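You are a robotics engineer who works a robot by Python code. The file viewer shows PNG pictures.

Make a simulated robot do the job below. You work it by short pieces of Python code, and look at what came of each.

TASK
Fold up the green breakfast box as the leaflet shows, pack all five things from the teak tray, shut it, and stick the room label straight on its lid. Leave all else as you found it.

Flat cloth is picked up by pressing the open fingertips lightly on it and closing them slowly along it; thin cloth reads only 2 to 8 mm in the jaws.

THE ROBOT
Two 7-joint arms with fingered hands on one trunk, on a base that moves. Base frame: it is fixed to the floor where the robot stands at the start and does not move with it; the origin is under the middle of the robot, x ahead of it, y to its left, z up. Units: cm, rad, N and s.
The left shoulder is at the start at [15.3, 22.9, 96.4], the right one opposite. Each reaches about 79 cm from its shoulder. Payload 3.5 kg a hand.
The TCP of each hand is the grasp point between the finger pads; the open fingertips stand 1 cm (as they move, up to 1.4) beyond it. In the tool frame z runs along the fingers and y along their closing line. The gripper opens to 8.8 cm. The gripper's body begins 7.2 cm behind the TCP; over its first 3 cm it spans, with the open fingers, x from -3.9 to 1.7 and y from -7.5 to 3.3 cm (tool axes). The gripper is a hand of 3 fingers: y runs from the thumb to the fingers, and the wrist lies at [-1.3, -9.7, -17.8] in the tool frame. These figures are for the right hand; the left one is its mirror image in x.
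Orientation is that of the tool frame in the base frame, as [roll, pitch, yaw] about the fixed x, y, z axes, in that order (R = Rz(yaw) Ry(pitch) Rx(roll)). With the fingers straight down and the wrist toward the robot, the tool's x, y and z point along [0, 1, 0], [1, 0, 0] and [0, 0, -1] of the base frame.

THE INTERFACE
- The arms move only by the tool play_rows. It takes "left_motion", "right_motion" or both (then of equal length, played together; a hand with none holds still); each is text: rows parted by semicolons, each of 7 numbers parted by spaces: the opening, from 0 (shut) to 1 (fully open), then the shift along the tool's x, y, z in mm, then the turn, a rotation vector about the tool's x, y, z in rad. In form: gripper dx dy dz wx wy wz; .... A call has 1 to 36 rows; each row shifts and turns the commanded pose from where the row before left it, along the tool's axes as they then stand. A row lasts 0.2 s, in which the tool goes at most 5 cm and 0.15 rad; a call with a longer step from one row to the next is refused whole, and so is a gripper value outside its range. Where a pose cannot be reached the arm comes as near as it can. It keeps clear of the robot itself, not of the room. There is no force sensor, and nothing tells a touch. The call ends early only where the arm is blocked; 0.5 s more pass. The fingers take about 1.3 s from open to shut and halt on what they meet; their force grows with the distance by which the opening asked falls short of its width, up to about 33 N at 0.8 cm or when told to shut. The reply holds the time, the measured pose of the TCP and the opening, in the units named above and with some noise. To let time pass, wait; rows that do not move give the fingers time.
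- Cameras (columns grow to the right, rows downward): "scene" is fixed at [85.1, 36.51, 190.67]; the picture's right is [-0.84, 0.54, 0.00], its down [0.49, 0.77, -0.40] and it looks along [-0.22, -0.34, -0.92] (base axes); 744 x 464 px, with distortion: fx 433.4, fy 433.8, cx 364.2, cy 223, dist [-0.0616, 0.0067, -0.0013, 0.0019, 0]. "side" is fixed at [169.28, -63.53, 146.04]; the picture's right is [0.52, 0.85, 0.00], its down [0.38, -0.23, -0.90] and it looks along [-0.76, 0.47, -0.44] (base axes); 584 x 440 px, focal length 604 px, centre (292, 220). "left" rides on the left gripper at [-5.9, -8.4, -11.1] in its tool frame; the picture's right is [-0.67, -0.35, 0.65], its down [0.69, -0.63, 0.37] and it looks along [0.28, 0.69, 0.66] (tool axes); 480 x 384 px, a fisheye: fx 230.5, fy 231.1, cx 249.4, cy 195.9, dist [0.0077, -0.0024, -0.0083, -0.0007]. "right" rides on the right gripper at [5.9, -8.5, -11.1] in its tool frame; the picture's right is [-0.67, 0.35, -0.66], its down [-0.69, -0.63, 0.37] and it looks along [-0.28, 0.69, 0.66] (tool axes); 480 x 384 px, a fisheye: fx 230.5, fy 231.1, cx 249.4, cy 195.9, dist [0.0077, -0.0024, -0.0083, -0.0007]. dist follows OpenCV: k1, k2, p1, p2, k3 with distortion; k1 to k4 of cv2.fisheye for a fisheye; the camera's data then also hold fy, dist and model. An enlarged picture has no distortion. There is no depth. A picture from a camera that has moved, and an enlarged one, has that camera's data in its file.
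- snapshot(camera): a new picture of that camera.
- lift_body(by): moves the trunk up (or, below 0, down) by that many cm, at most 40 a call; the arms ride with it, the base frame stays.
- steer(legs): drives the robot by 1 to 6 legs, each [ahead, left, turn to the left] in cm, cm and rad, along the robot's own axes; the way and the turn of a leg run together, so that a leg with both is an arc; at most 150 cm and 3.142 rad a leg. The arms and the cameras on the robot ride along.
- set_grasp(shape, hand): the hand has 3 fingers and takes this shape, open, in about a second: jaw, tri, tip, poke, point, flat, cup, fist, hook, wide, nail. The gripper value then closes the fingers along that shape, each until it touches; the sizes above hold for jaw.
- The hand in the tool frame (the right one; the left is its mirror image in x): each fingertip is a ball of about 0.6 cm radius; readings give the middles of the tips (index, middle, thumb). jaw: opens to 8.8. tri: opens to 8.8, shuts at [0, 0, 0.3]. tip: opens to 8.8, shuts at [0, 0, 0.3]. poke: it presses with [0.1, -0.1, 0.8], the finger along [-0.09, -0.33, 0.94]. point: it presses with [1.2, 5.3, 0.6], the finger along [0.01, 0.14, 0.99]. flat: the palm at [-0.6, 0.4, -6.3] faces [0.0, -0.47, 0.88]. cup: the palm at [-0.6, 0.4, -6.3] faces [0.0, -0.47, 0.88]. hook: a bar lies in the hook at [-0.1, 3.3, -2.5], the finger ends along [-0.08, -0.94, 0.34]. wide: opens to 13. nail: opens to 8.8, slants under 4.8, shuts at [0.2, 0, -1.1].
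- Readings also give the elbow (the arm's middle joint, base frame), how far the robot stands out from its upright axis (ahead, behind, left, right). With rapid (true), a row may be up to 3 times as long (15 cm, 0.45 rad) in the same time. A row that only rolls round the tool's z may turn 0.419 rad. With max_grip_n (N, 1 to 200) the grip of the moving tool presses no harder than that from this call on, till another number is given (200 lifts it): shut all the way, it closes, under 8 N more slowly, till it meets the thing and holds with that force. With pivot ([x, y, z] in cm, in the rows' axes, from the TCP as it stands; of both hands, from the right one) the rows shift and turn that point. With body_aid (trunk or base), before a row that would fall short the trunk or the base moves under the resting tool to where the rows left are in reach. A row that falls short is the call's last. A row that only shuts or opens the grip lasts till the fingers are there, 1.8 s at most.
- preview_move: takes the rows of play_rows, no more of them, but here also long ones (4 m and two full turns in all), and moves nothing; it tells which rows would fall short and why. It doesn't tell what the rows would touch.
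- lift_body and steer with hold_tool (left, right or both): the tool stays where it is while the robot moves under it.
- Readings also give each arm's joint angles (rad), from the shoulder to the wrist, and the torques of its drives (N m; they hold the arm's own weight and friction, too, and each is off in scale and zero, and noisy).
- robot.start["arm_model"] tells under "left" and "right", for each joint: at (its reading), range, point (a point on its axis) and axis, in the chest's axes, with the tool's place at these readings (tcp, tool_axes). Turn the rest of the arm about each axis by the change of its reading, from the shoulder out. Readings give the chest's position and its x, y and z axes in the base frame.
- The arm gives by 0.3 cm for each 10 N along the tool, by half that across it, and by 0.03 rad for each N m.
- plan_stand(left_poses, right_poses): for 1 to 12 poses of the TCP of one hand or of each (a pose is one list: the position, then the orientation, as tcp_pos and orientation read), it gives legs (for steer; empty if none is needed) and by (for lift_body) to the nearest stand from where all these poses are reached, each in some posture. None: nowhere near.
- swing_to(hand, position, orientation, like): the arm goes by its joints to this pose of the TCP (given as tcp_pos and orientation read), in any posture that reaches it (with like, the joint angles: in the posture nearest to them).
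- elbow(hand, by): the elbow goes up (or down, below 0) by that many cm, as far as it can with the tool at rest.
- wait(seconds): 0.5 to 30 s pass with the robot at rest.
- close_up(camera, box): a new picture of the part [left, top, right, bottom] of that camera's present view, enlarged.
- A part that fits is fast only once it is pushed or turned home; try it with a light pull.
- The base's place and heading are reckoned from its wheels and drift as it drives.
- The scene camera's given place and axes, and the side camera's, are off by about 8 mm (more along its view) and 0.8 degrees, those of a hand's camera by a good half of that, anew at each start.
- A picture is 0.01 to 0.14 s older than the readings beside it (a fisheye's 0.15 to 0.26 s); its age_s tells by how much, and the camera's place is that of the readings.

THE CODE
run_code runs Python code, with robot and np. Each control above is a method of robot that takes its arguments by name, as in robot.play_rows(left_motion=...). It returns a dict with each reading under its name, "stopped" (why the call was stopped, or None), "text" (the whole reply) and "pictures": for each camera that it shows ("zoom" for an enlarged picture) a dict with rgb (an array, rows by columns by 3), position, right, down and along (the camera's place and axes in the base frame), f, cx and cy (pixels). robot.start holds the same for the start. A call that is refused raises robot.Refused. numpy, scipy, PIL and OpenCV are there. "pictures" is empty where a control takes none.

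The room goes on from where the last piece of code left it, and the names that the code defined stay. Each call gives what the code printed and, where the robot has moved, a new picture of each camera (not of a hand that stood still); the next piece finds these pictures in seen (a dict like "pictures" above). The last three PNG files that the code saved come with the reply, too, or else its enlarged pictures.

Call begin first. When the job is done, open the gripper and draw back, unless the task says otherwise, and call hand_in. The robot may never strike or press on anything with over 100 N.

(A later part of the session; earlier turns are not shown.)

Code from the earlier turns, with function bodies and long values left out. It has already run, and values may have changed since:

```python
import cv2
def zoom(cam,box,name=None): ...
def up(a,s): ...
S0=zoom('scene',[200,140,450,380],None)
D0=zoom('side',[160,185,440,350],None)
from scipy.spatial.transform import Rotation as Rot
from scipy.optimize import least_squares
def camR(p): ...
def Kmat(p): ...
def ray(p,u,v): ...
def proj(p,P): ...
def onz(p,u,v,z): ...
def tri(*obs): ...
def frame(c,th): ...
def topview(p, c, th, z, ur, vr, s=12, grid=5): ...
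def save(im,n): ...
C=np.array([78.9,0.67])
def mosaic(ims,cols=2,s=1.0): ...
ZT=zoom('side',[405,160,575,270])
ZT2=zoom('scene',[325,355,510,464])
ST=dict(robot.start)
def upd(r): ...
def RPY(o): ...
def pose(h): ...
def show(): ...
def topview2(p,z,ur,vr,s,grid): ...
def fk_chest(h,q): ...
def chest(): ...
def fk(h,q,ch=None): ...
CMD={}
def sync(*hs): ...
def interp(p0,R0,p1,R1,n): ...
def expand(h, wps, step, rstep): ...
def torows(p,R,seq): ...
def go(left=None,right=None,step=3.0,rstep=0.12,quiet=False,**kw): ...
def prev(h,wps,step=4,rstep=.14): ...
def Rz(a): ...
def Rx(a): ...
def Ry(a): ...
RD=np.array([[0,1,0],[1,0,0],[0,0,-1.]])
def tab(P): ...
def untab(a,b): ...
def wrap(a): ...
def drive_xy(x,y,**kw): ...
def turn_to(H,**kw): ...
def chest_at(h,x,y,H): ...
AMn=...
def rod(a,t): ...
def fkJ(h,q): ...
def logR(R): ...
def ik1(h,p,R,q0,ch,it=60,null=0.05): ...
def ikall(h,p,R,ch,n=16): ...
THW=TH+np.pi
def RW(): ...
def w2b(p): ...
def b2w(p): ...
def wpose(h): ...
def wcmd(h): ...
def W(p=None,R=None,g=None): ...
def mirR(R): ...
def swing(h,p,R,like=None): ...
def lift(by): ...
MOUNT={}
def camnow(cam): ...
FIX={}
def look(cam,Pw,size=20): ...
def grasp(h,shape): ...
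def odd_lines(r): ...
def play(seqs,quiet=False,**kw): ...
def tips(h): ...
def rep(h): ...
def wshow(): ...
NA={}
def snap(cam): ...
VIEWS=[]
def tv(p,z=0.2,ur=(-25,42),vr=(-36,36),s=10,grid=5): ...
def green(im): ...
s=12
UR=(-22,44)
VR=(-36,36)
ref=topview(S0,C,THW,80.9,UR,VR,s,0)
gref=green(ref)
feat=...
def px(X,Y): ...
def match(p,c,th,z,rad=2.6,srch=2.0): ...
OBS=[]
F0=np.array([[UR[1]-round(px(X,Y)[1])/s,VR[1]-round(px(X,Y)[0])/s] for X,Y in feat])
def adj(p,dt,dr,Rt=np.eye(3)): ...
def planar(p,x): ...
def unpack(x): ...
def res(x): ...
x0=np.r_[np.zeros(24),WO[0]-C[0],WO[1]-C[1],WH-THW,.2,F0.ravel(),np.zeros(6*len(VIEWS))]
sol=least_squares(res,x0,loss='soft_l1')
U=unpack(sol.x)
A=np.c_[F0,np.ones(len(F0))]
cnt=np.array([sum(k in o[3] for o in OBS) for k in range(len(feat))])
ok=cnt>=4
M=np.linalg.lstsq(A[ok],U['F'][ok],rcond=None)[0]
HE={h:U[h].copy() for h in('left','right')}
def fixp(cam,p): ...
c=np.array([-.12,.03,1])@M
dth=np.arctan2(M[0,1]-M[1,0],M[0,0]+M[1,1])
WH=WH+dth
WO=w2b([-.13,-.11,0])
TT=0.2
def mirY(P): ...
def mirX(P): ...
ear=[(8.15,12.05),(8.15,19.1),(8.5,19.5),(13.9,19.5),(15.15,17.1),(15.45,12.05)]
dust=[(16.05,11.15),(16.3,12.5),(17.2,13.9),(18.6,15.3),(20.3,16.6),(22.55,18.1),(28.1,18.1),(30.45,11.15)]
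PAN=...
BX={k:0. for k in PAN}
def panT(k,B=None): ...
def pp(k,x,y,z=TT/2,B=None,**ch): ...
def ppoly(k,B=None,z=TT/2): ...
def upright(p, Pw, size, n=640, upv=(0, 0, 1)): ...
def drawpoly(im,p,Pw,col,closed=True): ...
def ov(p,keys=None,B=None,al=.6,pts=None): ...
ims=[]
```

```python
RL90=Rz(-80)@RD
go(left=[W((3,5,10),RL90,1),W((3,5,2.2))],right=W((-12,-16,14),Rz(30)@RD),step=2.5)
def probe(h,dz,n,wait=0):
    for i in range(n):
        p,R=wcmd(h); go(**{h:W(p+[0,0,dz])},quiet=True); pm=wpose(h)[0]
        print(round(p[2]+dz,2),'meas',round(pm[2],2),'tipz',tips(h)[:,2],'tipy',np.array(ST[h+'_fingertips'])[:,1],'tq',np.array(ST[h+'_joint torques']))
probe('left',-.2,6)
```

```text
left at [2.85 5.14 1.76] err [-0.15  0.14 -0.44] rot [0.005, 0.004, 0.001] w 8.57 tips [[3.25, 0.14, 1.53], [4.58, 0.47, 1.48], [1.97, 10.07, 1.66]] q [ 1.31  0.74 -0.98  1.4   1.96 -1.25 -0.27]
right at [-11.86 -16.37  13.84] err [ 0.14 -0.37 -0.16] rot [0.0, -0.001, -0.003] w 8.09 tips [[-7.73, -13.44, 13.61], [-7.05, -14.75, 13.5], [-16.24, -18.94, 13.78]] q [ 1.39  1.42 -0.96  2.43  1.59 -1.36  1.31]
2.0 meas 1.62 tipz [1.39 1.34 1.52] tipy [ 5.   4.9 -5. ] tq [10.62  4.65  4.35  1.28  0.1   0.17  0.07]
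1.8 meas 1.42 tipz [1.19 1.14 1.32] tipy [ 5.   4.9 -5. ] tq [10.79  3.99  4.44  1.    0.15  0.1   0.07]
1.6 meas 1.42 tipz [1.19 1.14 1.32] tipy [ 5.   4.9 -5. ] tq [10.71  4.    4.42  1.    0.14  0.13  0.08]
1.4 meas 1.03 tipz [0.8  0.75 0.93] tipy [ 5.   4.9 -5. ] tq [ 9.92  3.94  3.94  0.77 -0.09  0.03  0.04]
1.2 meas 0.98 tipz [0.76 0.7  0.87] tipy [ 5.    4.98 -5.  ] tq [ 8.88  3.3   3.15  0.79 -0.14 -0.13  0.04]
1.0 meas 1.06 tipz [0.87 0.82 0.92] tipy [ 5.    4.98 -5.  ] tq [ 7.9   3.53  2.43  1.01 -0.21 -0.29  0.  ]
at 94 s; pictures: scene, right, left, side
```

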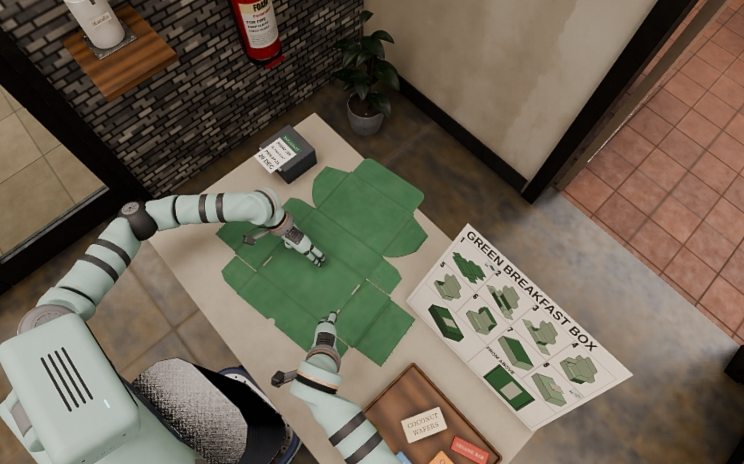

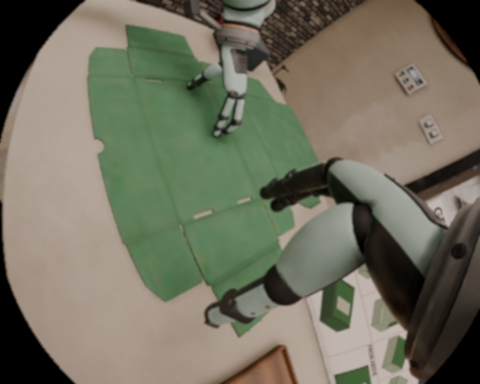

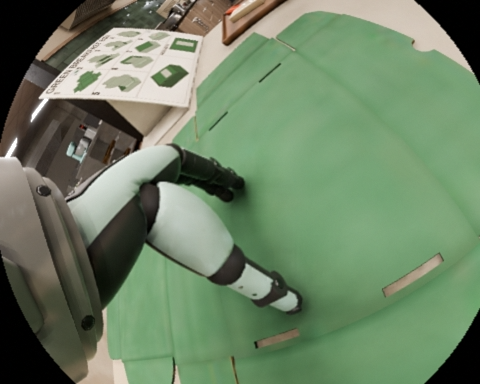

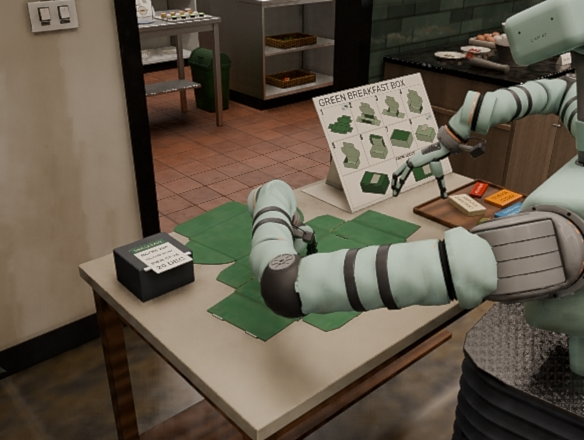

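```python
def fine(*hs,n=1):
    # free air only: take the measured pose as the commanded one and go the rest
    for _ in range(n):
        t={h:(CMD[h][0].copy(),CMD[h][1].copy(),None) for h in hs}; sync(*hs); go(**t,quiet=True)
def attip(h,i,Pw,R,g=None,off=None):
    t=np.array(ST[h+'_fingertips'][i]) if off is None else np.array(off); return W(np.array(Pw,float)-R@t,R,g)
grasp('right','nail'); sync('right'); go(right=W(g=.5),quiet=True); print(ST['right_fingertips'])
RN=Rz(12)@Ry(-6)@RD
w=[attip('right',2,(-17.4,-5,6),RN),attip('right',2,(-17.4,-5,1.5),RN)]
print(prev('right',w)); go(right=w,step=2); fine('right'); rep('right')
probe('right',-.15,5)
```

```text
right nail [[-0.03, 4.88, 0.26], [-0.78, -0.33, -3.65], [-0.05, -5.08, 0.05]] 8.26
[[-0.06, 2.74, -1.01], [-0.7, -0.33, -3.9], [0.06, -2.84, -1.14]]
every row is in reach
right fingertips at the last pose, as now bent (base frame): [[86.0, 4.2, 82.2], [88.4, 6.5, 84.8], [90.7, 7.0, 81.9]]
right at [-14.53  -4.1    0.84] err [-0.02  0.35  0.17] rot [-0.003, 0.004, -0.002] w 4.35 tips [[-11.94, -3.52, 2.15], [-15.09, -4.93, 4.68], [-17.42, -4.65, 1.68]] q [ 1.34  0.74 -1.41  2.36  1.07 -2.    2.33]
right at [-14.54  -4.65   0.51] err [-0.04 -0.2  -0.16] rot [0.005, -0.003, 0.0] w 4.35 tips [[-11.97, -4.08, 1.84], [-15.13, -5.51, 4.34], [-17.44, -5.21, 1.33]] q [ 1.33  0.76 -1.41  2.37  1.05 -1.99  2.32]
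0.51 meas 0.46 tipz [1.79 4.29 1.28] tipy [ 2.77 -0.33 -2.84] tq [12.07  2.78  4.08  2.22 -0.47 -0.36 -0.06]
0.36 meas 0.36 tipz [1.69 4.19 1.18] tipy [ 2.77 -0.33 -2.84] tq [12.42  3.37  4.18  2.   -0.52 -0.27 -0.07]
0.21 meas 0.11 tipz [1.44 3.94 0.93] tipy [ 2.77 -0.33 -2.84] tq [11.84  3.67  4.03  2.2  -0.57 -0.16 -0.1 ]
0.06 meas -0.01 tipz [1.32 3.82 0.81] tipy [ 2.77 -0.33 -2.84] tq [11.93  2.75  4.12  2.28 -0.46 -0.32 -0.05]
-0.09 meas -0.09 tipz [1.24 3.74 0.73] tipy [ 2.77 -0.33 -2.84] tq [12.24  3.71  4.12  2.15 -0.54 -0.18 -0.1 ]
at 105 s; pictures: scene, right, side
```

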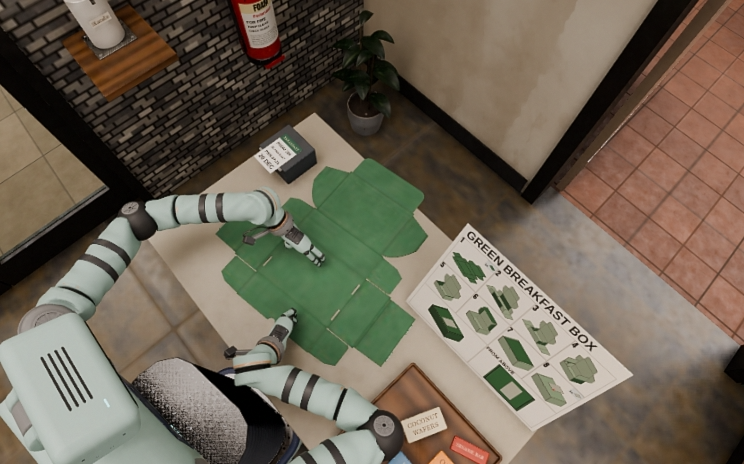

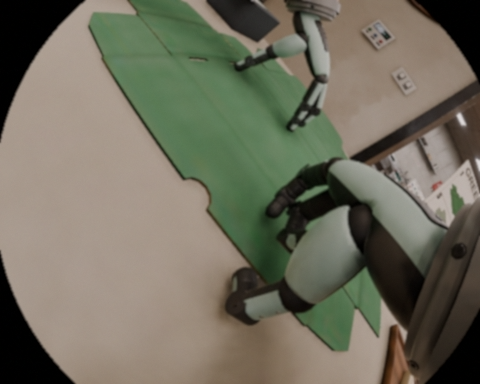

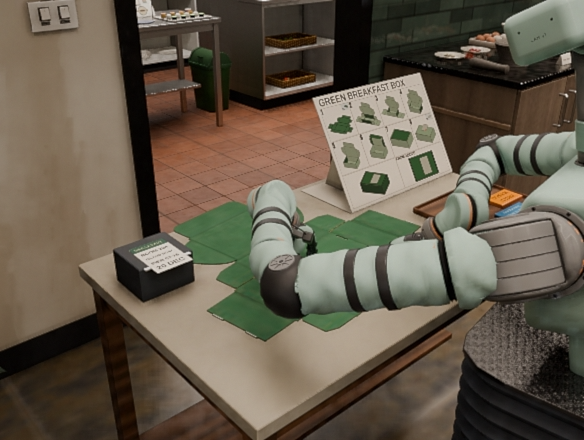

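```python
def force(h,t0):
    q=np.array(ST[h+'_joint angles']); _,_,_,J=fkJ(h,q); c,A=chest(); Jv=J[:3]/100
    w=np.array([.25,.25,.4,.4,1,1,1.]); d=np.array(ST[h+'_joint torques'])-t0
    F=np.linalg.lstsq(Jv.T*w[:,None],-d*w,rcond=None)[0]; return RW().T@A@F
def tq(h): return np.array(ST[h+'_joint torques'])
def probe(h,dz,n,fmax=4):
    t0=tq(h)
    for i in range(n):
        p,R=wcmd(h); go(**{h:W(p+[0,0,dz])},quiet=True); pm=wpose(h)[0]; F=force(h,t0)
        print(round(p[2]+dz,2),'meas',round(pm[2],2),'tipz',tips(h)[:,2],'tool',ST[h+'_fingertips'][0],ST[h+'_fingertips'][2],'F',F)
        if F[2]>fmax: break
print(b2w(ST['right_elbow'])); probe('right',-.12,4,3)
def view(cam,Pw,size=20,n=640,big=1.3): return upright(look(cam,Pw,size*big),Pw,size,n)
T=tips('right')[2]
save(mosaic([view('right',T,7)['rgb'],view('left',T,8)['rgb']]),'a.png')
```

```text
[-19.7  -36.35  18.88]
-0.21 meas -0.32 tipz [1.01 3.51 0.5 ] tool [0.03, 2.77, -1.04] [0.06, -2.84, -1.14] F [-0.09 -0.25 -0.02]
-0.33 meas -0.36 tipz [0.97 3.47 0.46] tool [0.03, 2.77, -1.04] [0.06, -2.84, -1.14] F [-0.63 -1.11  1.01]
-0.45 meas -0.28 tipz [1.05 3.55 0.54] tool [0.03, 2.77, -1.04] [0.06, -2.84, -1.14] F [0.04 0.92 2.78]
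-0.57 meas -0.29 tipz [1.04 3.54 0.53] tool [0.03, 2.77, -1.04] [0.06, -2.84, -1.14] F [-0.77  0.72  6.61]
at 106 s; pictures: scene, side, a.png
```

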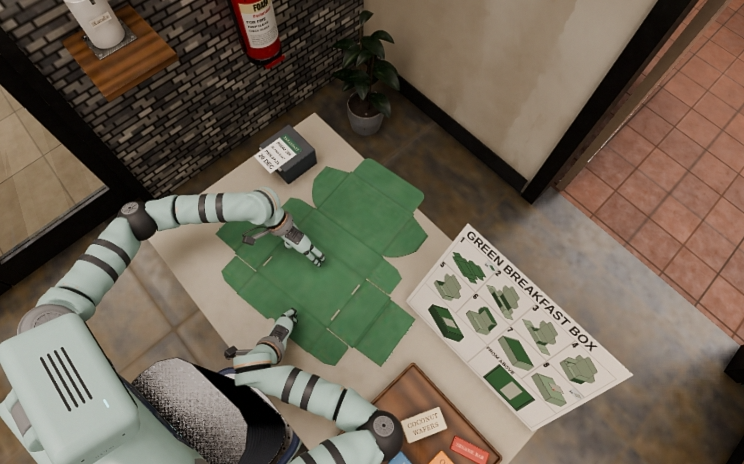

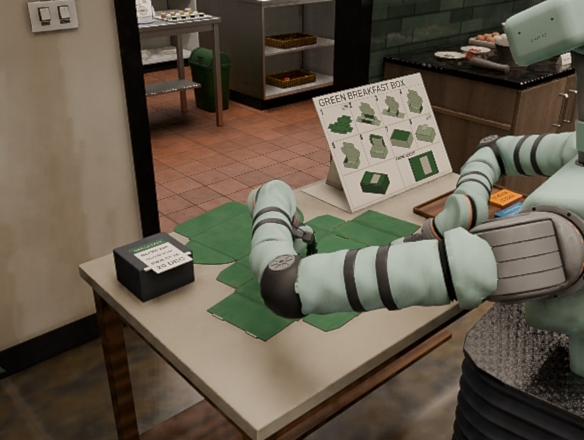

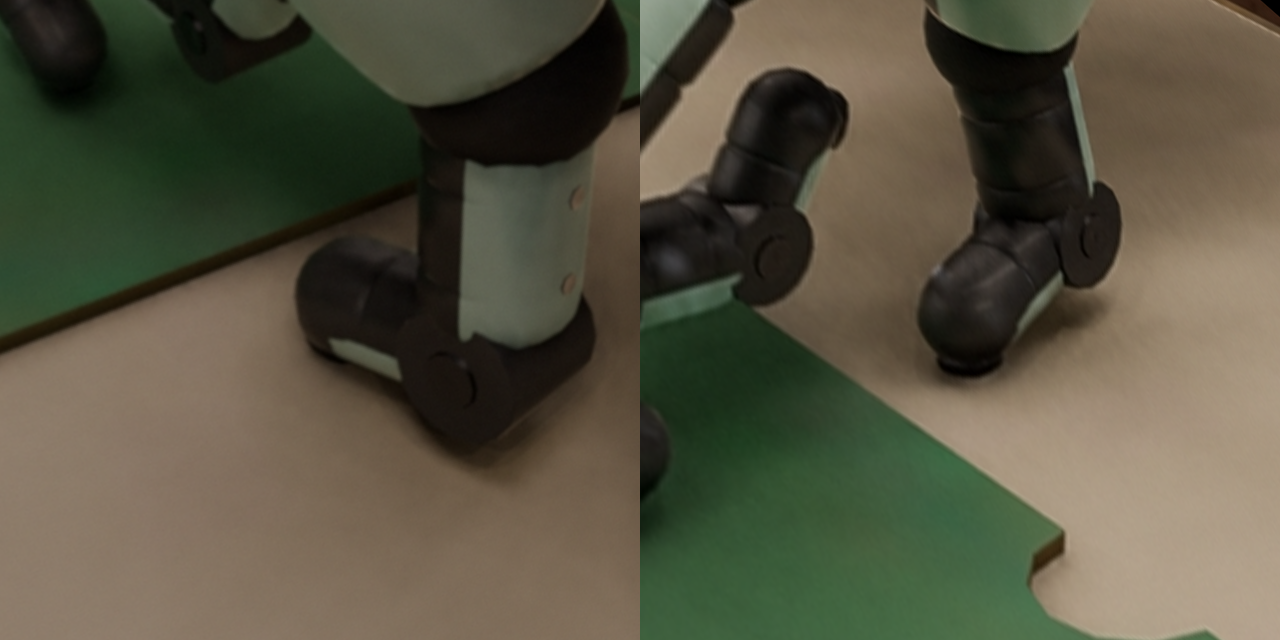

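```python
def rel(h,d,**kw):
    p,R=wcmd(h); return go(**{h:W(p+np.array(d,float))},quiet=True,**kw)
t0=tq('right'); rel('right',[0,0,.12]); ims=[]
for i in range(4):
    rel('right',[.55,0,0],step=.3); T=tips('right')[2]; print(T,force('right',t0),ST['right_fingertips'][2])
    ims.append(view('right',T,6,480)['rgb']); ims.append(view('left',T,7,480)['rgb'])
save(mosaic(ims[0::2]+ims[1::2],4,.8),'a.png')
```

```text
[-17.19  -5.24   0.53] [-2.33  1.07 -0.35] [-0.01, -2.99, -1.14]
[-16.35  -5.06   0.46] [-2.71 -2.54 -0.74] [0.06, -2.79, -1.03]
[-16.3   -5.2    0.51] [-6.96 -0.8  -1.55] [0.03, -3.03, -1.13]
[-15.35  -5.14   0.66] [-5.99 -0.61 -1.29] [0.03, -2.8, -1.2]
at 110 s; pictures: scene, right, side, a.png
```

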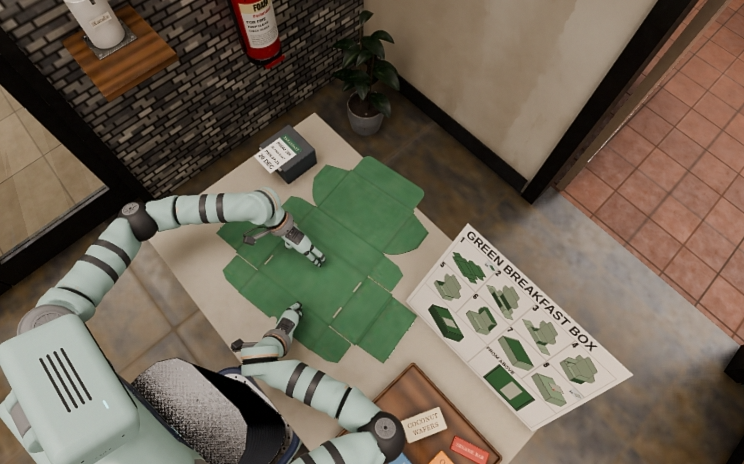

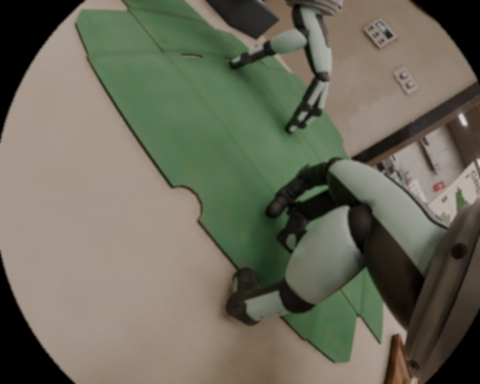

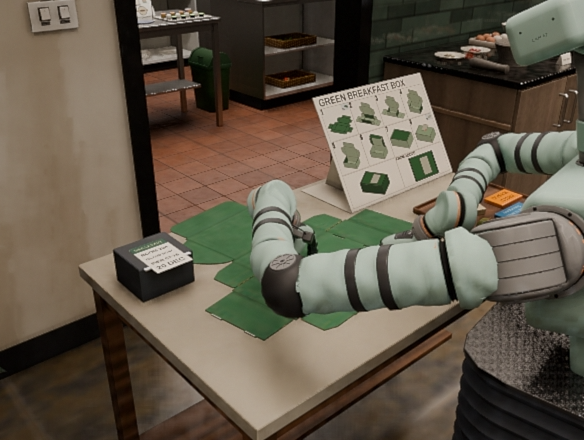

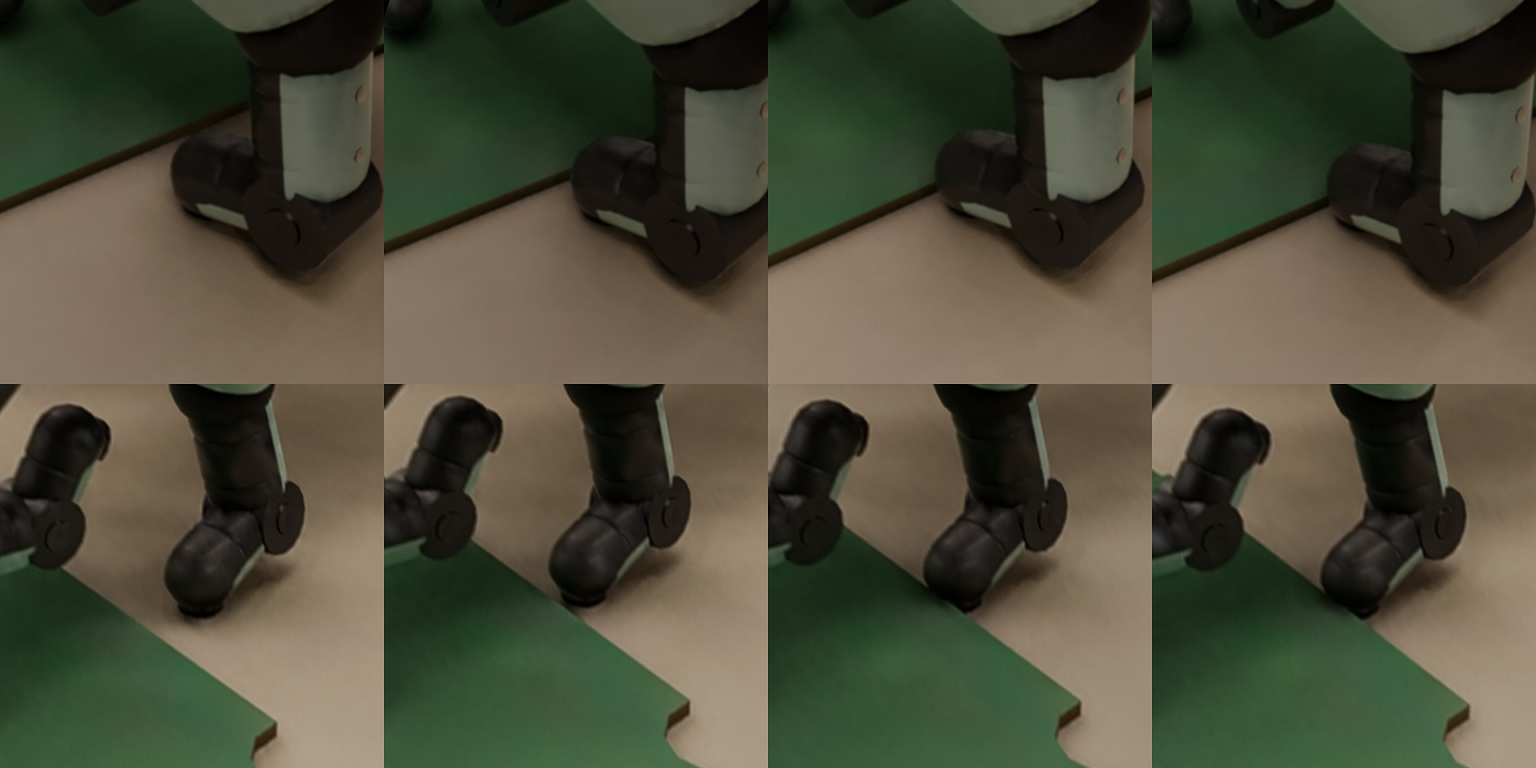

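```python
ims=[]
for i in range(3):
    rel('right',[.05,0,.4],step=.3); T=tips('right')[2]; print(T,force('right',t0),ST['right_fingertips'][2])
    ims.append(view('right',T,7,480)['rgb']); ims.append(view('left',T,9,480)['rgb'])
save(mosaic(ims[0::2]+ims[1::2],3,.9),'a.png')
```

```text
[-15.26  -5.14   0.7 ] [-2.07 -0.89 -7.81] [0.03, -2.8, -1.2]
[-15.27  -5.16   0.99] [-1.6  -0.2  -8.06] [-0.02, -2.89, -1.11]
[-15.1   -5.21   1.69] [ 0.5  -0.84 -7.07] [-0.03, -2.87, -1.25]
at 112 s; pictures: scene, right, side, a.png
```

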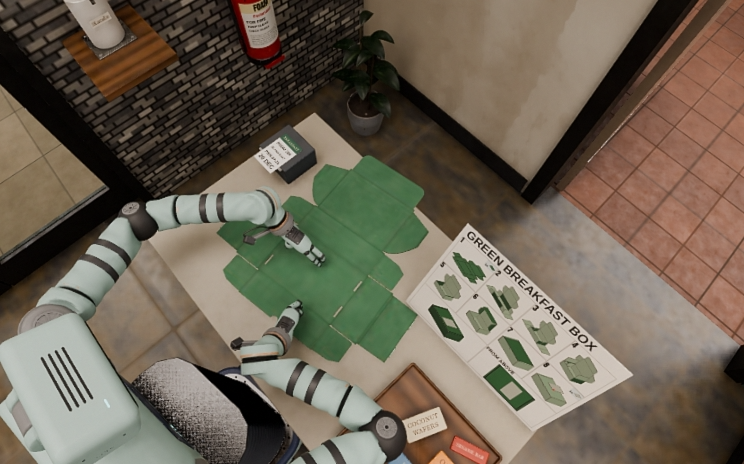

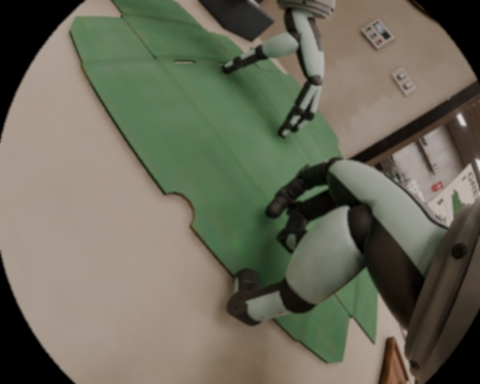

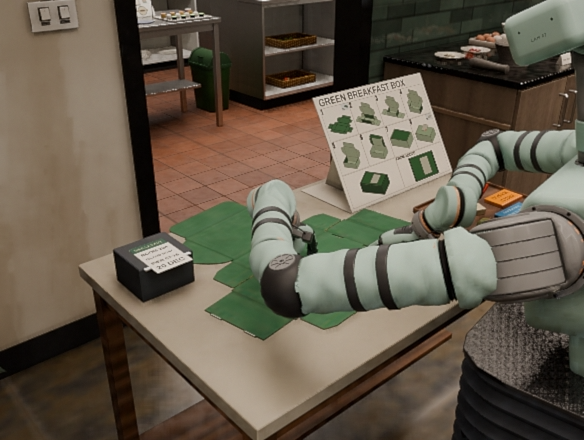

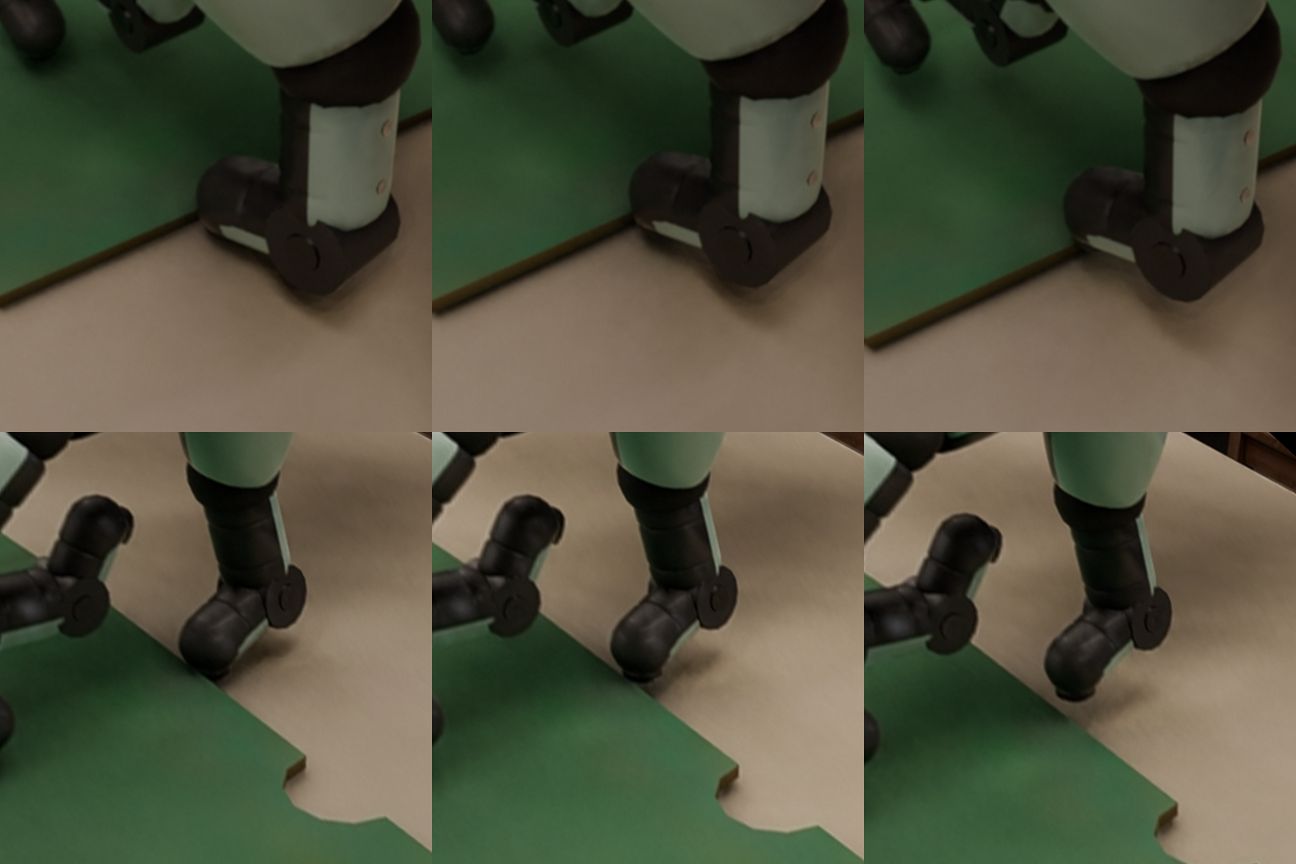

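```python
cl=b2w(fixp('left',camnow('left'))['position']); print(cl)
rel('right',[0,0,5]); fine('right')
Pt=np.array([-13.,-1,7]); d=cl-Pt; d/=np.linalg.norm(d); print(d)
# tool x toward the camera
x=d; y=np.cross([0,0,-1.],x); y/=np.linalg.norm(y); z=np.cross(x,y); Rv=np.c_[x,y,z]; print(Rv)
w=attip('right',2,Pt,Rv); print(prev('right',w))
```

```text
[-3.77 12.66 11.93]
[0.54 0.79 0.29]
[[ 0.54  0.83  0.16]
 [ 0.79 -0.56  0.24]
 [ 0.29  0.   -0.96]]
every row is in reach
right fingertips at the last pose, as now bent (base frame): [[82.4, 3.3, 86.9], [85.7, 4.0, 89.5], [87.9, 1.9, 87.0]]
at 113 s; pictures: scene, right, side
```

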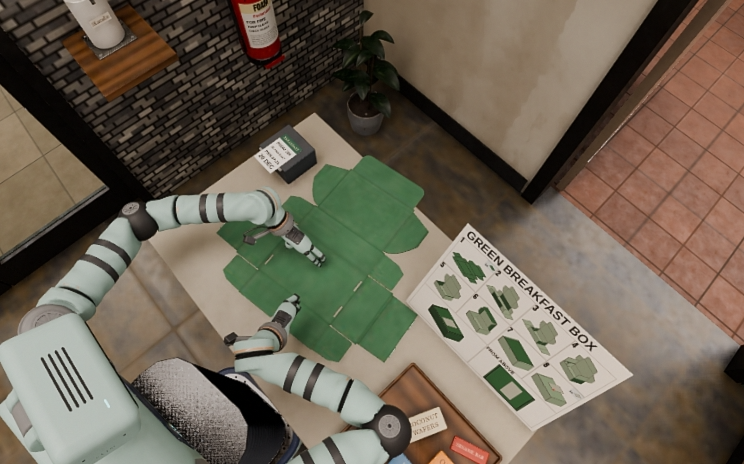

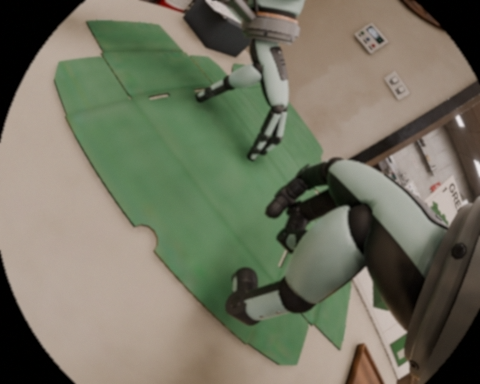

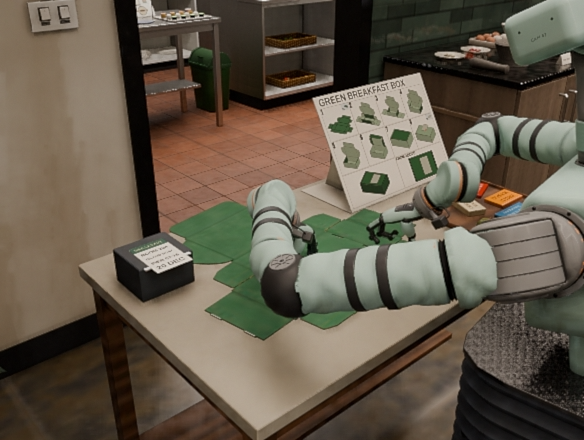

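```python
go(right=w,step=2)
def toolplane(z,h,yr,zr,sc=100,x=0.05,gam=.5):
    p,R=pose(h); Y,Z=np.meshgrid(np.arange(yr[1],yr[0],-1/sc),np.arange(zr[0],zr[1],1/sc))
    m=proj(z,p+np.stack([np.full(Y.size,x),Y.ravel(),Z.ravel()],1)@R.T).astype(np.float32)
    im=cv2.remap(z['rgb'],m[:,0].reshape(Y.shape),m[:,1].reshape(Y.shape),cv2.INTER_CUBIC); im=np.clip((im/255.)**gam*255,0,255).astype(np.uint8)
    for t in ST[h+'_fingertips']: cv2.circle(im,(int((yr[1]-t[1])*sc),int((t[2]-zr[0])*sc)),int(.6*sc),(255,0,0),1)
    for zz in np.arange(np.ceil(zr[0]),zr[1]): cv2.line(im,(0,int((zz-zr[0])*sc)),(20,int((zz-zr[0])*sc)),(0,0,255),1)
    return im
ims=[toolplane(look('left',tips('right')[2],6),'right',(-6,-1),(-3,1),140), toolplane(look('left',tips('right')[0],6),'right',(1,6),(-3,1),140)]
save(mosaic(ims),'a.png')
```

```text
NOTE ['stopped in row 1 (right hand): the arm was blocked; the commanded pose is now the measured one']
STOPPED stopped in row 1 (right hand): the arm was blocked; the commanded pose is now the measured one
left at [2.98 5.01 1.14] err [-0.02  0.01  0.14] rot [-0.01, -0.002, -0.006] w 8.6 tips [[3.34, 0.0, 0.99], [4.76, 0.21, 0.86], [2.13, 9.94, 0.96]] q [ 1.29  0.73 -0.97  1.39  1.96 -1.23 -0.3 ]
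   elbow [-18.59  34.72  19.43]
right at [-11.94  -4.6    6.2 ] err [0. 0. 0.] rot [0.0, 0.0, 0.0] w 4.35 tips [[-9.35, -4.02, 7.51], [-12.5, -5.44, 10.04], [-14.86, -5.16, 7.02]] q [ 1.    0.56 -0.86  2.34  1.24 -2.35  2.02]
   elbow [-23.47 -34.18  10.66]
Traceback (most recent call last):
  File "code35", line 2, in <module>
    go(right=w,step=2)
    ~~^^^^^^^^^^^^^^^^
  File "code10", line 58, in go
    return play(seqs,quiet,**kw)
  File "code24", line 13, in play
    print('STOPPED',r['stopped']); sync(*seqs.keys()); wshow(); raise RuntimeError('stopped')
                                                                ^^^^^^^^^^^^^^^^^^^^^^^^^^^^^
RuntimeError: stopped
at 116 s; pictures: scene, right, side
```

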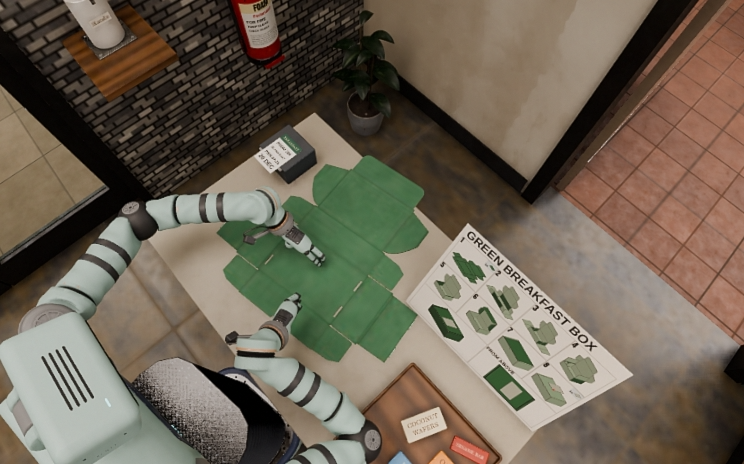

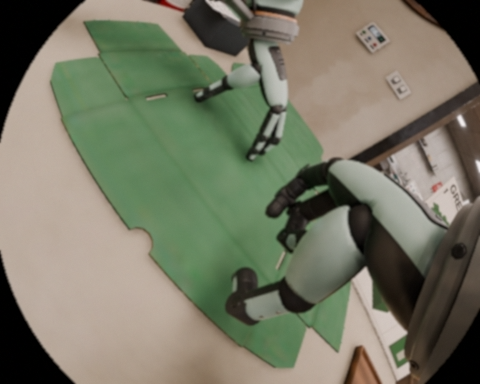

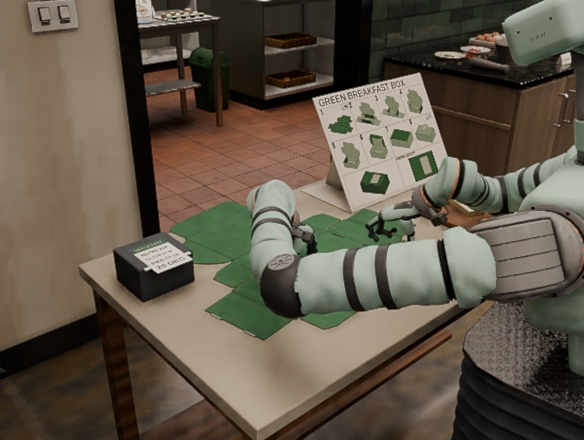

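```python
r=upd(robot.elbow(hand='right',by=14)); print(odd_lines(r)); sync('right'); wshow()
z=fixp('scene',zoom('scene',[325,355,510,464])); 
save(mosaic([ZT2['rgb'],z['rgb'],ZT['rgb'],zoom('side',[405,160,575,270])['rgb']]),'a.png')
```

```text
[]
left at [2.98 5.03 1.09] err [-0.02  0.03  0.09] rot [-0.01, -0.002, -0.006] w 8.63 tips [[3.35, 0.02, 0.94], [4.82, 0.22, 0.85], [2.13, 9.96, 0.91]] q [ 1.29  0.73 -0.97  1.39  1.96 -1.23 -0.3 ]
   elbow [-18.84  34.94  19.28]
right at [-11.94  -4.61   6.22] err [0. 0. 0.] rot [0.0, 0.0, 0.0] w 4.35 tips [[-9.36, -4.03, 7.53], [-12.5, -5.45, 10.06], [-14.86, -5.17, 7.04]] q [ 1.5   0.82 -1.34  2.36  1.24 -1.92  2.27]
   elbow [-18.49 -36.6   24.76]
at 117 s; pictures: scene, side, a.png
```

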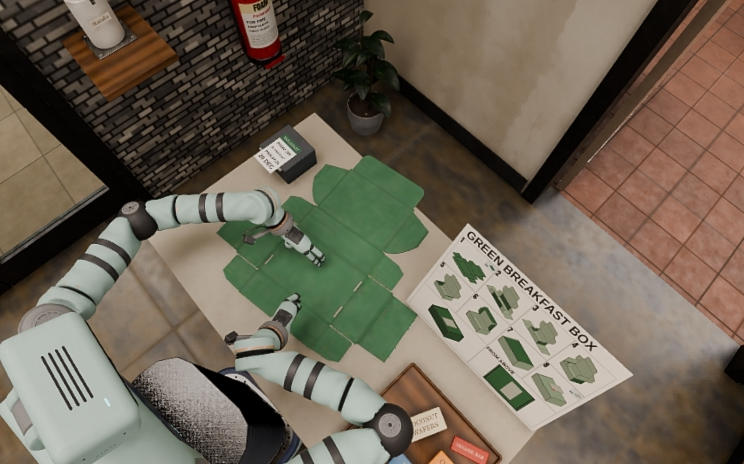

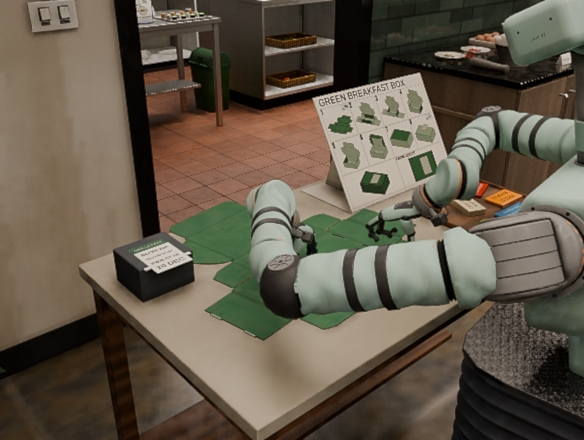

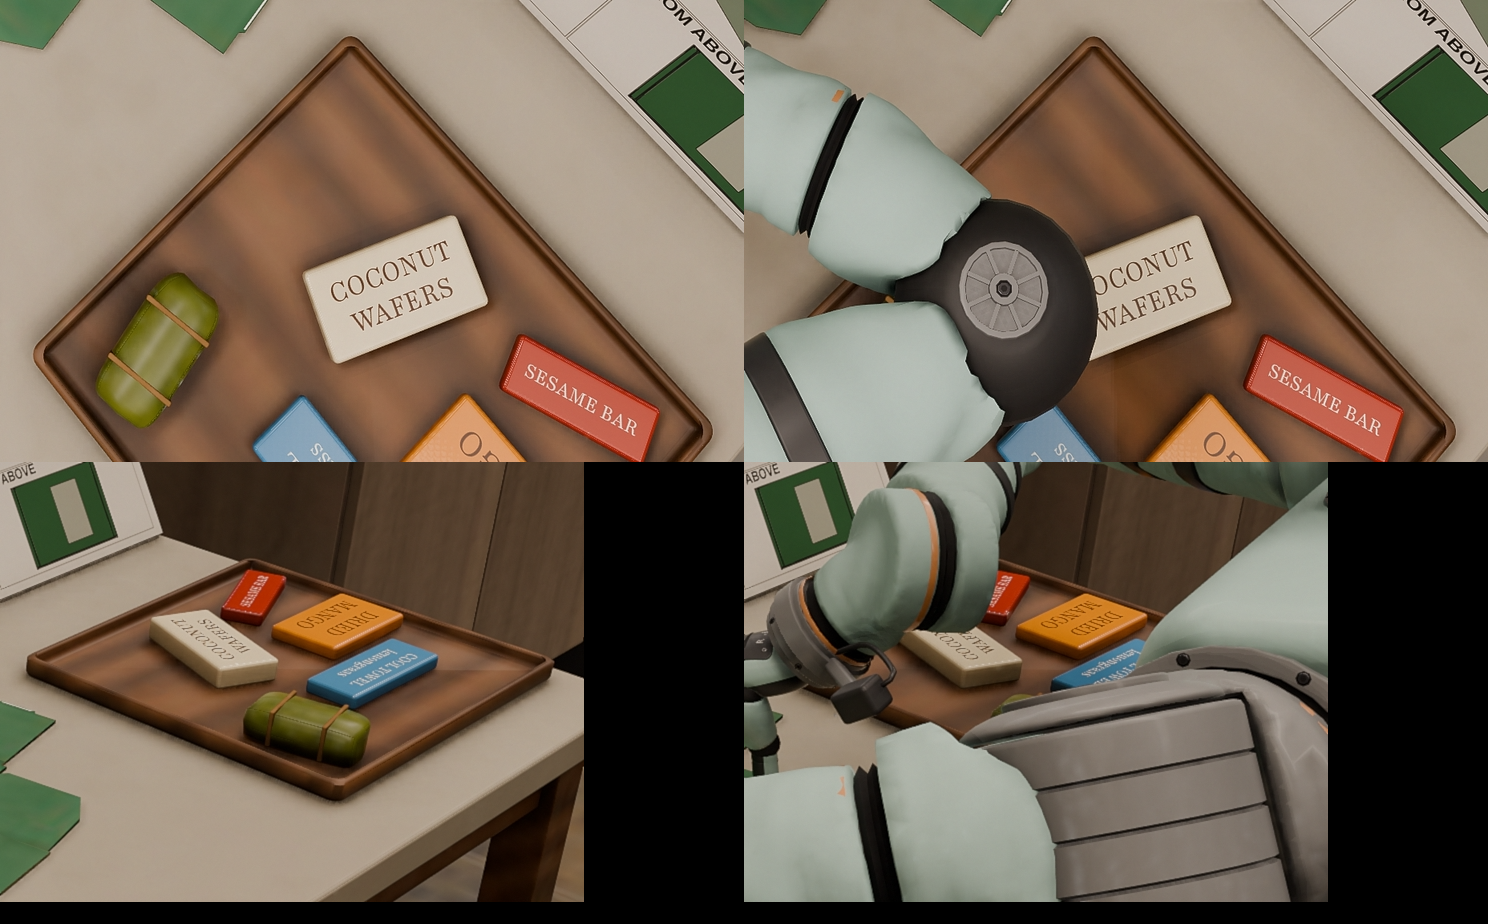

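```python
def track(h,q,p,R,ch,it=6):
    c,A=ch; pc=A.T@(p-c); Rc=A.T@R; q=np.array(q,float)
    for k in range(it):
        pp_,RR,P,J=fkJ(h,q); e=np.r_[pc-pp_,30*logR(Rc@RR.T)]
        q=q+J.T@np.linalg.solve(J@J.T+.5*np.eye(6),e)
    pp_,RR,P,J=fkJ(h,q); e=np.r_[pc-pp_,30*logR(Rc@RR.T)]
    return q,np.linalg.norm(e),P@A.T+c,np.linalg.svd(J)[1][-1]
def marg(h,q): m=AMn[h]; d=np.minimum(q-m['lo'],m['hi']-q); return d.min(),int(d.argmin())+1
def forecast(h,wps,verbose=True,q=None,ch=None):
    s=expand(h,wps if isinstance(wps,list) else [wps],3,.12); q=np.array(ST[h+'_joint angles'] if q is None else q); ch=ch or chest(); L=[]
    for p,R,g in s:
        q,e,P,sv=track(h,q,p,R,ch); L.append((*marg(h,q),b2w(P[3])[2],e,sv))
    L=np.array(L); i=L[:,0].argmin()
    out=dict(margin=round(L[i,0],2),joint=int(L[i,1]),row=int(i),n=len(s),elbowZ=round(L[:,2].min(),1),err=round(L[:,3].max(),2),sv=round(L[:,4].min(),1))
    if verbose: print(h,{k:float(v) for k,v in out.items()},'end q',q,'elbow',b2w(P[3]))
    return out
def scan(h,p,R,q0,ch=None,pr=True):
    ch=ch or chest(); q0,e,P,sv=track(h,q0,p,R,ch,30); res_=[]
    for sg in(1,-1):
        q=q0.copy(); prevn=None
        for k in range(14):
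            n=np.linalg.svd(fkJ(h,q)[3])[2][-1]
            if prevn is None: n=n*sg*np.sign(n[0]+1e-9)
            elif n@prevn<0: n=-n
            prevn=n; q,e,P,sv=track(h,q+.22*n,p,R,ch)
            if marg(h,q)[0]<0 or e>.3: break
            res_.append((sg*(k+1),q.copy(),marg(h,q),b2w(P[3]),sv))
    res_.sort(key=lambda t:t[0])
    if pr:
        for t in res_: print(t[0],t[1],round(t[2][0],2),t[2][1],t[3],round(t[4],1))
    return res_
forecast('right',w)
scan('right',*CMD['right'],ST['right_joint angles']);
```

```text
right {'margin': -0.36, 'joint': 7.0, 'row': 7.0, 'n': 8.0, 'elbowZ': 24.6, 'err': 0.0, 'sv': 7.9} end q [ 1.62  0.63 -1.42  2.17  1.64 -2.29  3.37] elbow [-16.09 -30.08  26.19]
-13 [ 0.45 -0.33 -0.36  2.3   0.44 -2.31  0.83] 0.07 2 [-39.95 -12.62   0.26] 10.3
-12 [ 0.49 -0.24 -0.39  2.3   0.55 -2.37  0.98] 0.16 2 [-38.49 -14.95  -0.22] 10.0
-11 [ 0.53 -0.15 -0.42  2.3   0.66 -2.43  1.12] 0.21 4 [-36.95 -17.32  -0.4 ] 9.4
-10 [ 0.57 -0.05 -0.46  2.31  0.78 -2.48  1.27] 0.21 4 [-35.31 -19.72  -0.27] 8.5
-9 [ 0.62  0.04 -0.5   2.31  0.89 -2.52  1.42] 0.2 4 [-33.56 -22.2    0.22] 7.6
-8 [ 0.68  0.14 -0.54  2.31  0.99 -2.54  1.56] 0.2 4 [-31.66 -24.77   1.14] 6.7
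-7 [ 0.74  0.25 -0.6   2.32  1.09 -2.53  1.7 ] 0.2 4 [-29.6  -27.41   2.62] 6.0
-6 [ 0.82  0.36 -0.67  2.32  1.16 -2.49  1.82] 0.19 4 [-27.42 -30.01   4.75] 5.7
-5 [ 0.91  0.47 -0.76  2.33  1.22 -2.42  1.92] 0.19 4 [-25.26 -32.36   7.51] 5.9
-4 [ 1.01  0.57 -0.86  2.33  1.25 -2.33  2.01] 0.18 4 [-23.3  -34.25  10.73] 6.4
-3 [ 1.13  0.66 -0.97  2.34  1.26 -2.22  2.08] 0.18 4 [-21.63 -35.59  14.21] 7.0
-2 [ 1.24  0.73 -1.08  2.34  1.26 -2.12  2.14] 0.17 4 [-20.27 -36.39  17.79] 7.5
-1 [ 1.37  0.79 -1.21  2.34  1.25 -2.01  2.2 ] 0.17 4 [-19.22 -36.7   21.37] 8.0
1 [ 1.63  0.84 -1.47  2.35  1.22 -1.8   2.3 ] 0.17 4 [-17.94 -36.05  28.28] 8.8
2 [ 1.76  0.85 -1.6   2.35  1.2  -1.7   2.35] 0.16 4 [-17.67 -35.15  31.58] 9.1
3 [ 1.89  0.84 -1.73  2.35  1.17 -1.59  2.4 ] 0.17 4 [-17.64 -33.9   34.77] 9.3
4 [ 2.01  0.81 -1.86  2.35  1.14 -1.49  2.46] 0.17 4 [-17.84 -32.3   37.83] 9.4
5 [ 2.13  0.77 -1.98  2.34  1.1  -1.38  2.53] 0.17 4 [-18.3  -30.35  40.72] 9.5
6 [ 2.25  0.71 -2.09  2.34  1.06 -1.28  2.6 ] 0.17 4 [-19.02 -28.06  43.4 ] 9.4
7 [ 2.36  0.64 -2.2   2.34  1.   -1.18  2.68] 0.18 4 [-20.   -25.46  45.77] 9.3
8 [ 2.46  0.56 -2.3   2.33  0.94 -1.07  2.78] 0.18 4 [-21.23 -22.64  47.76] 9.1
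9 [ 2.54  0.48 -2.38  2.33  0.87 -0.98  2.88] 0.12 7 [-22.65 -19.69  49.3 ] 9.0
at 117 s; pictures: none, as the robot has not moved
```

```python
def go(left=None,right=None,step=3.0,rstep=0.12,quiet=False,force_=False,minm=.12,minz=14,**kw):
    seqs={}
    for h,w in(('left',left),('right',right)):
        if w is not None:
            w=w if isinstance(w,list) else [w]
            f=forecast(h,w,False); m0=marg(h,np.array(ST[h+'_joint angles']))[0]; z0=b2w(ST[h+'_elbow'])[2]
            if not force_ and (f['margin']<min(minm,m0-.02) or f['elbowZ']<min(minz,z0-.7) or f['err']>.3):
                forecast(h,w); raise RuntimeError('forecast bad for '+h)
            seqs[h]=expand(h,w,step,rstep)
    r=play(seqs,quiet,**kw)
    for h in seqs:
        z=b2w(ST[h+'_elbow'])[2]
        if z<15: print('LOW ELBOW',h,round(z,1))
    return r
def elbow(h,by):
    r=upd(robot.elbow(hand=h,by=by)); print(h,'elbow',b2w(ST[h+'_elbow']),np.array(ST[h+'_joint angles']),odd_lines(r))
rel('left',[0,0,6]); sync()
Rv=Rz(35)@Rx(25)@RD; Pt=np.array([-6,-12,9.]); cam=Pt+Rv[:,0]*23; RLv=Rz(-52)@RD; PL=cam-RLv@MOUNT['left'][0]; print(PL)
go(right=attip('right',2,Pt,Rv),left=W(PL,RLv),step=2)
def toolplane(z,h,yr,zr,sc=100,x=0.05,gam=.5):
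    p,R=pose(h); Y,Z=np.meshgrid(np.arange(yr[1],yr[0],-1/sc),np.arange(zr[0],zr[1],1/sc))
    m=proj(z,p+np.stack([np.full(Y.size,x),Y.ravel(),Z.ravel()],1)@R.T).astype(np.float32)
    im=cv2.remap(z['rgb'],m[:,0].reshape(Y.shape),m[:,1].reshape(Y.shape),cv2.INTER_CUBIC); im=np.clip((im/255.)**gam*255,0,255).astype(np.uint8)
    for t in ST[h+'_fingertips']: cv2.circle(im,(int((yr[1]-t[1])*sc),int((t[2]-zr[0])*sc)),int(.6*sc),(255,0,0),1)
    for zz in np.arange(np.ceil(zr[0]),zr[1]): cv2.line(im,(0,int((zz-zr[0])*sc)),(20,int((zz-zr[0])*sc)),(0,0,255),1)
    return im
ims=[toolplane(look('left',tips('right')[0],7),'right',(1,6),(-3,1),140),toolplane(look('left',tips('right')[2],7),'right',(-6,-1),(-3,1),140)]
save(mosaic(ims),'a.png')
```

```text
[-8.27  1.91  7.77]
left at [-8.23  1.9   7.99] err [ 0.04 -0.01  0.21] rot [0.002, -0.002, 0.002] w 8.63 tips [[-5.52, -2.33, 7.78], [-4.33, -1.46, 7.7], [-11.32, 5.83, 7.87]] q [ 1.42  0.93 -1.11  2.11  1.44 -1.29  1.01]
right at [ -3.95 -10.07   7.91] err [-0.06 -0.05 -0.05] rot [0.005, -0.007, 0.001] w 4.35 tips [[-1.45, -8.82, 8.88], [-2.93, -12.14, 11.14], [-6.07, -12.06, 8.92]] q [ 1.33  1.16 -1.12  1.91  1.79 -0.86  0.74]
at 120 s; pictures: scene, right, left, side, a.png
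```

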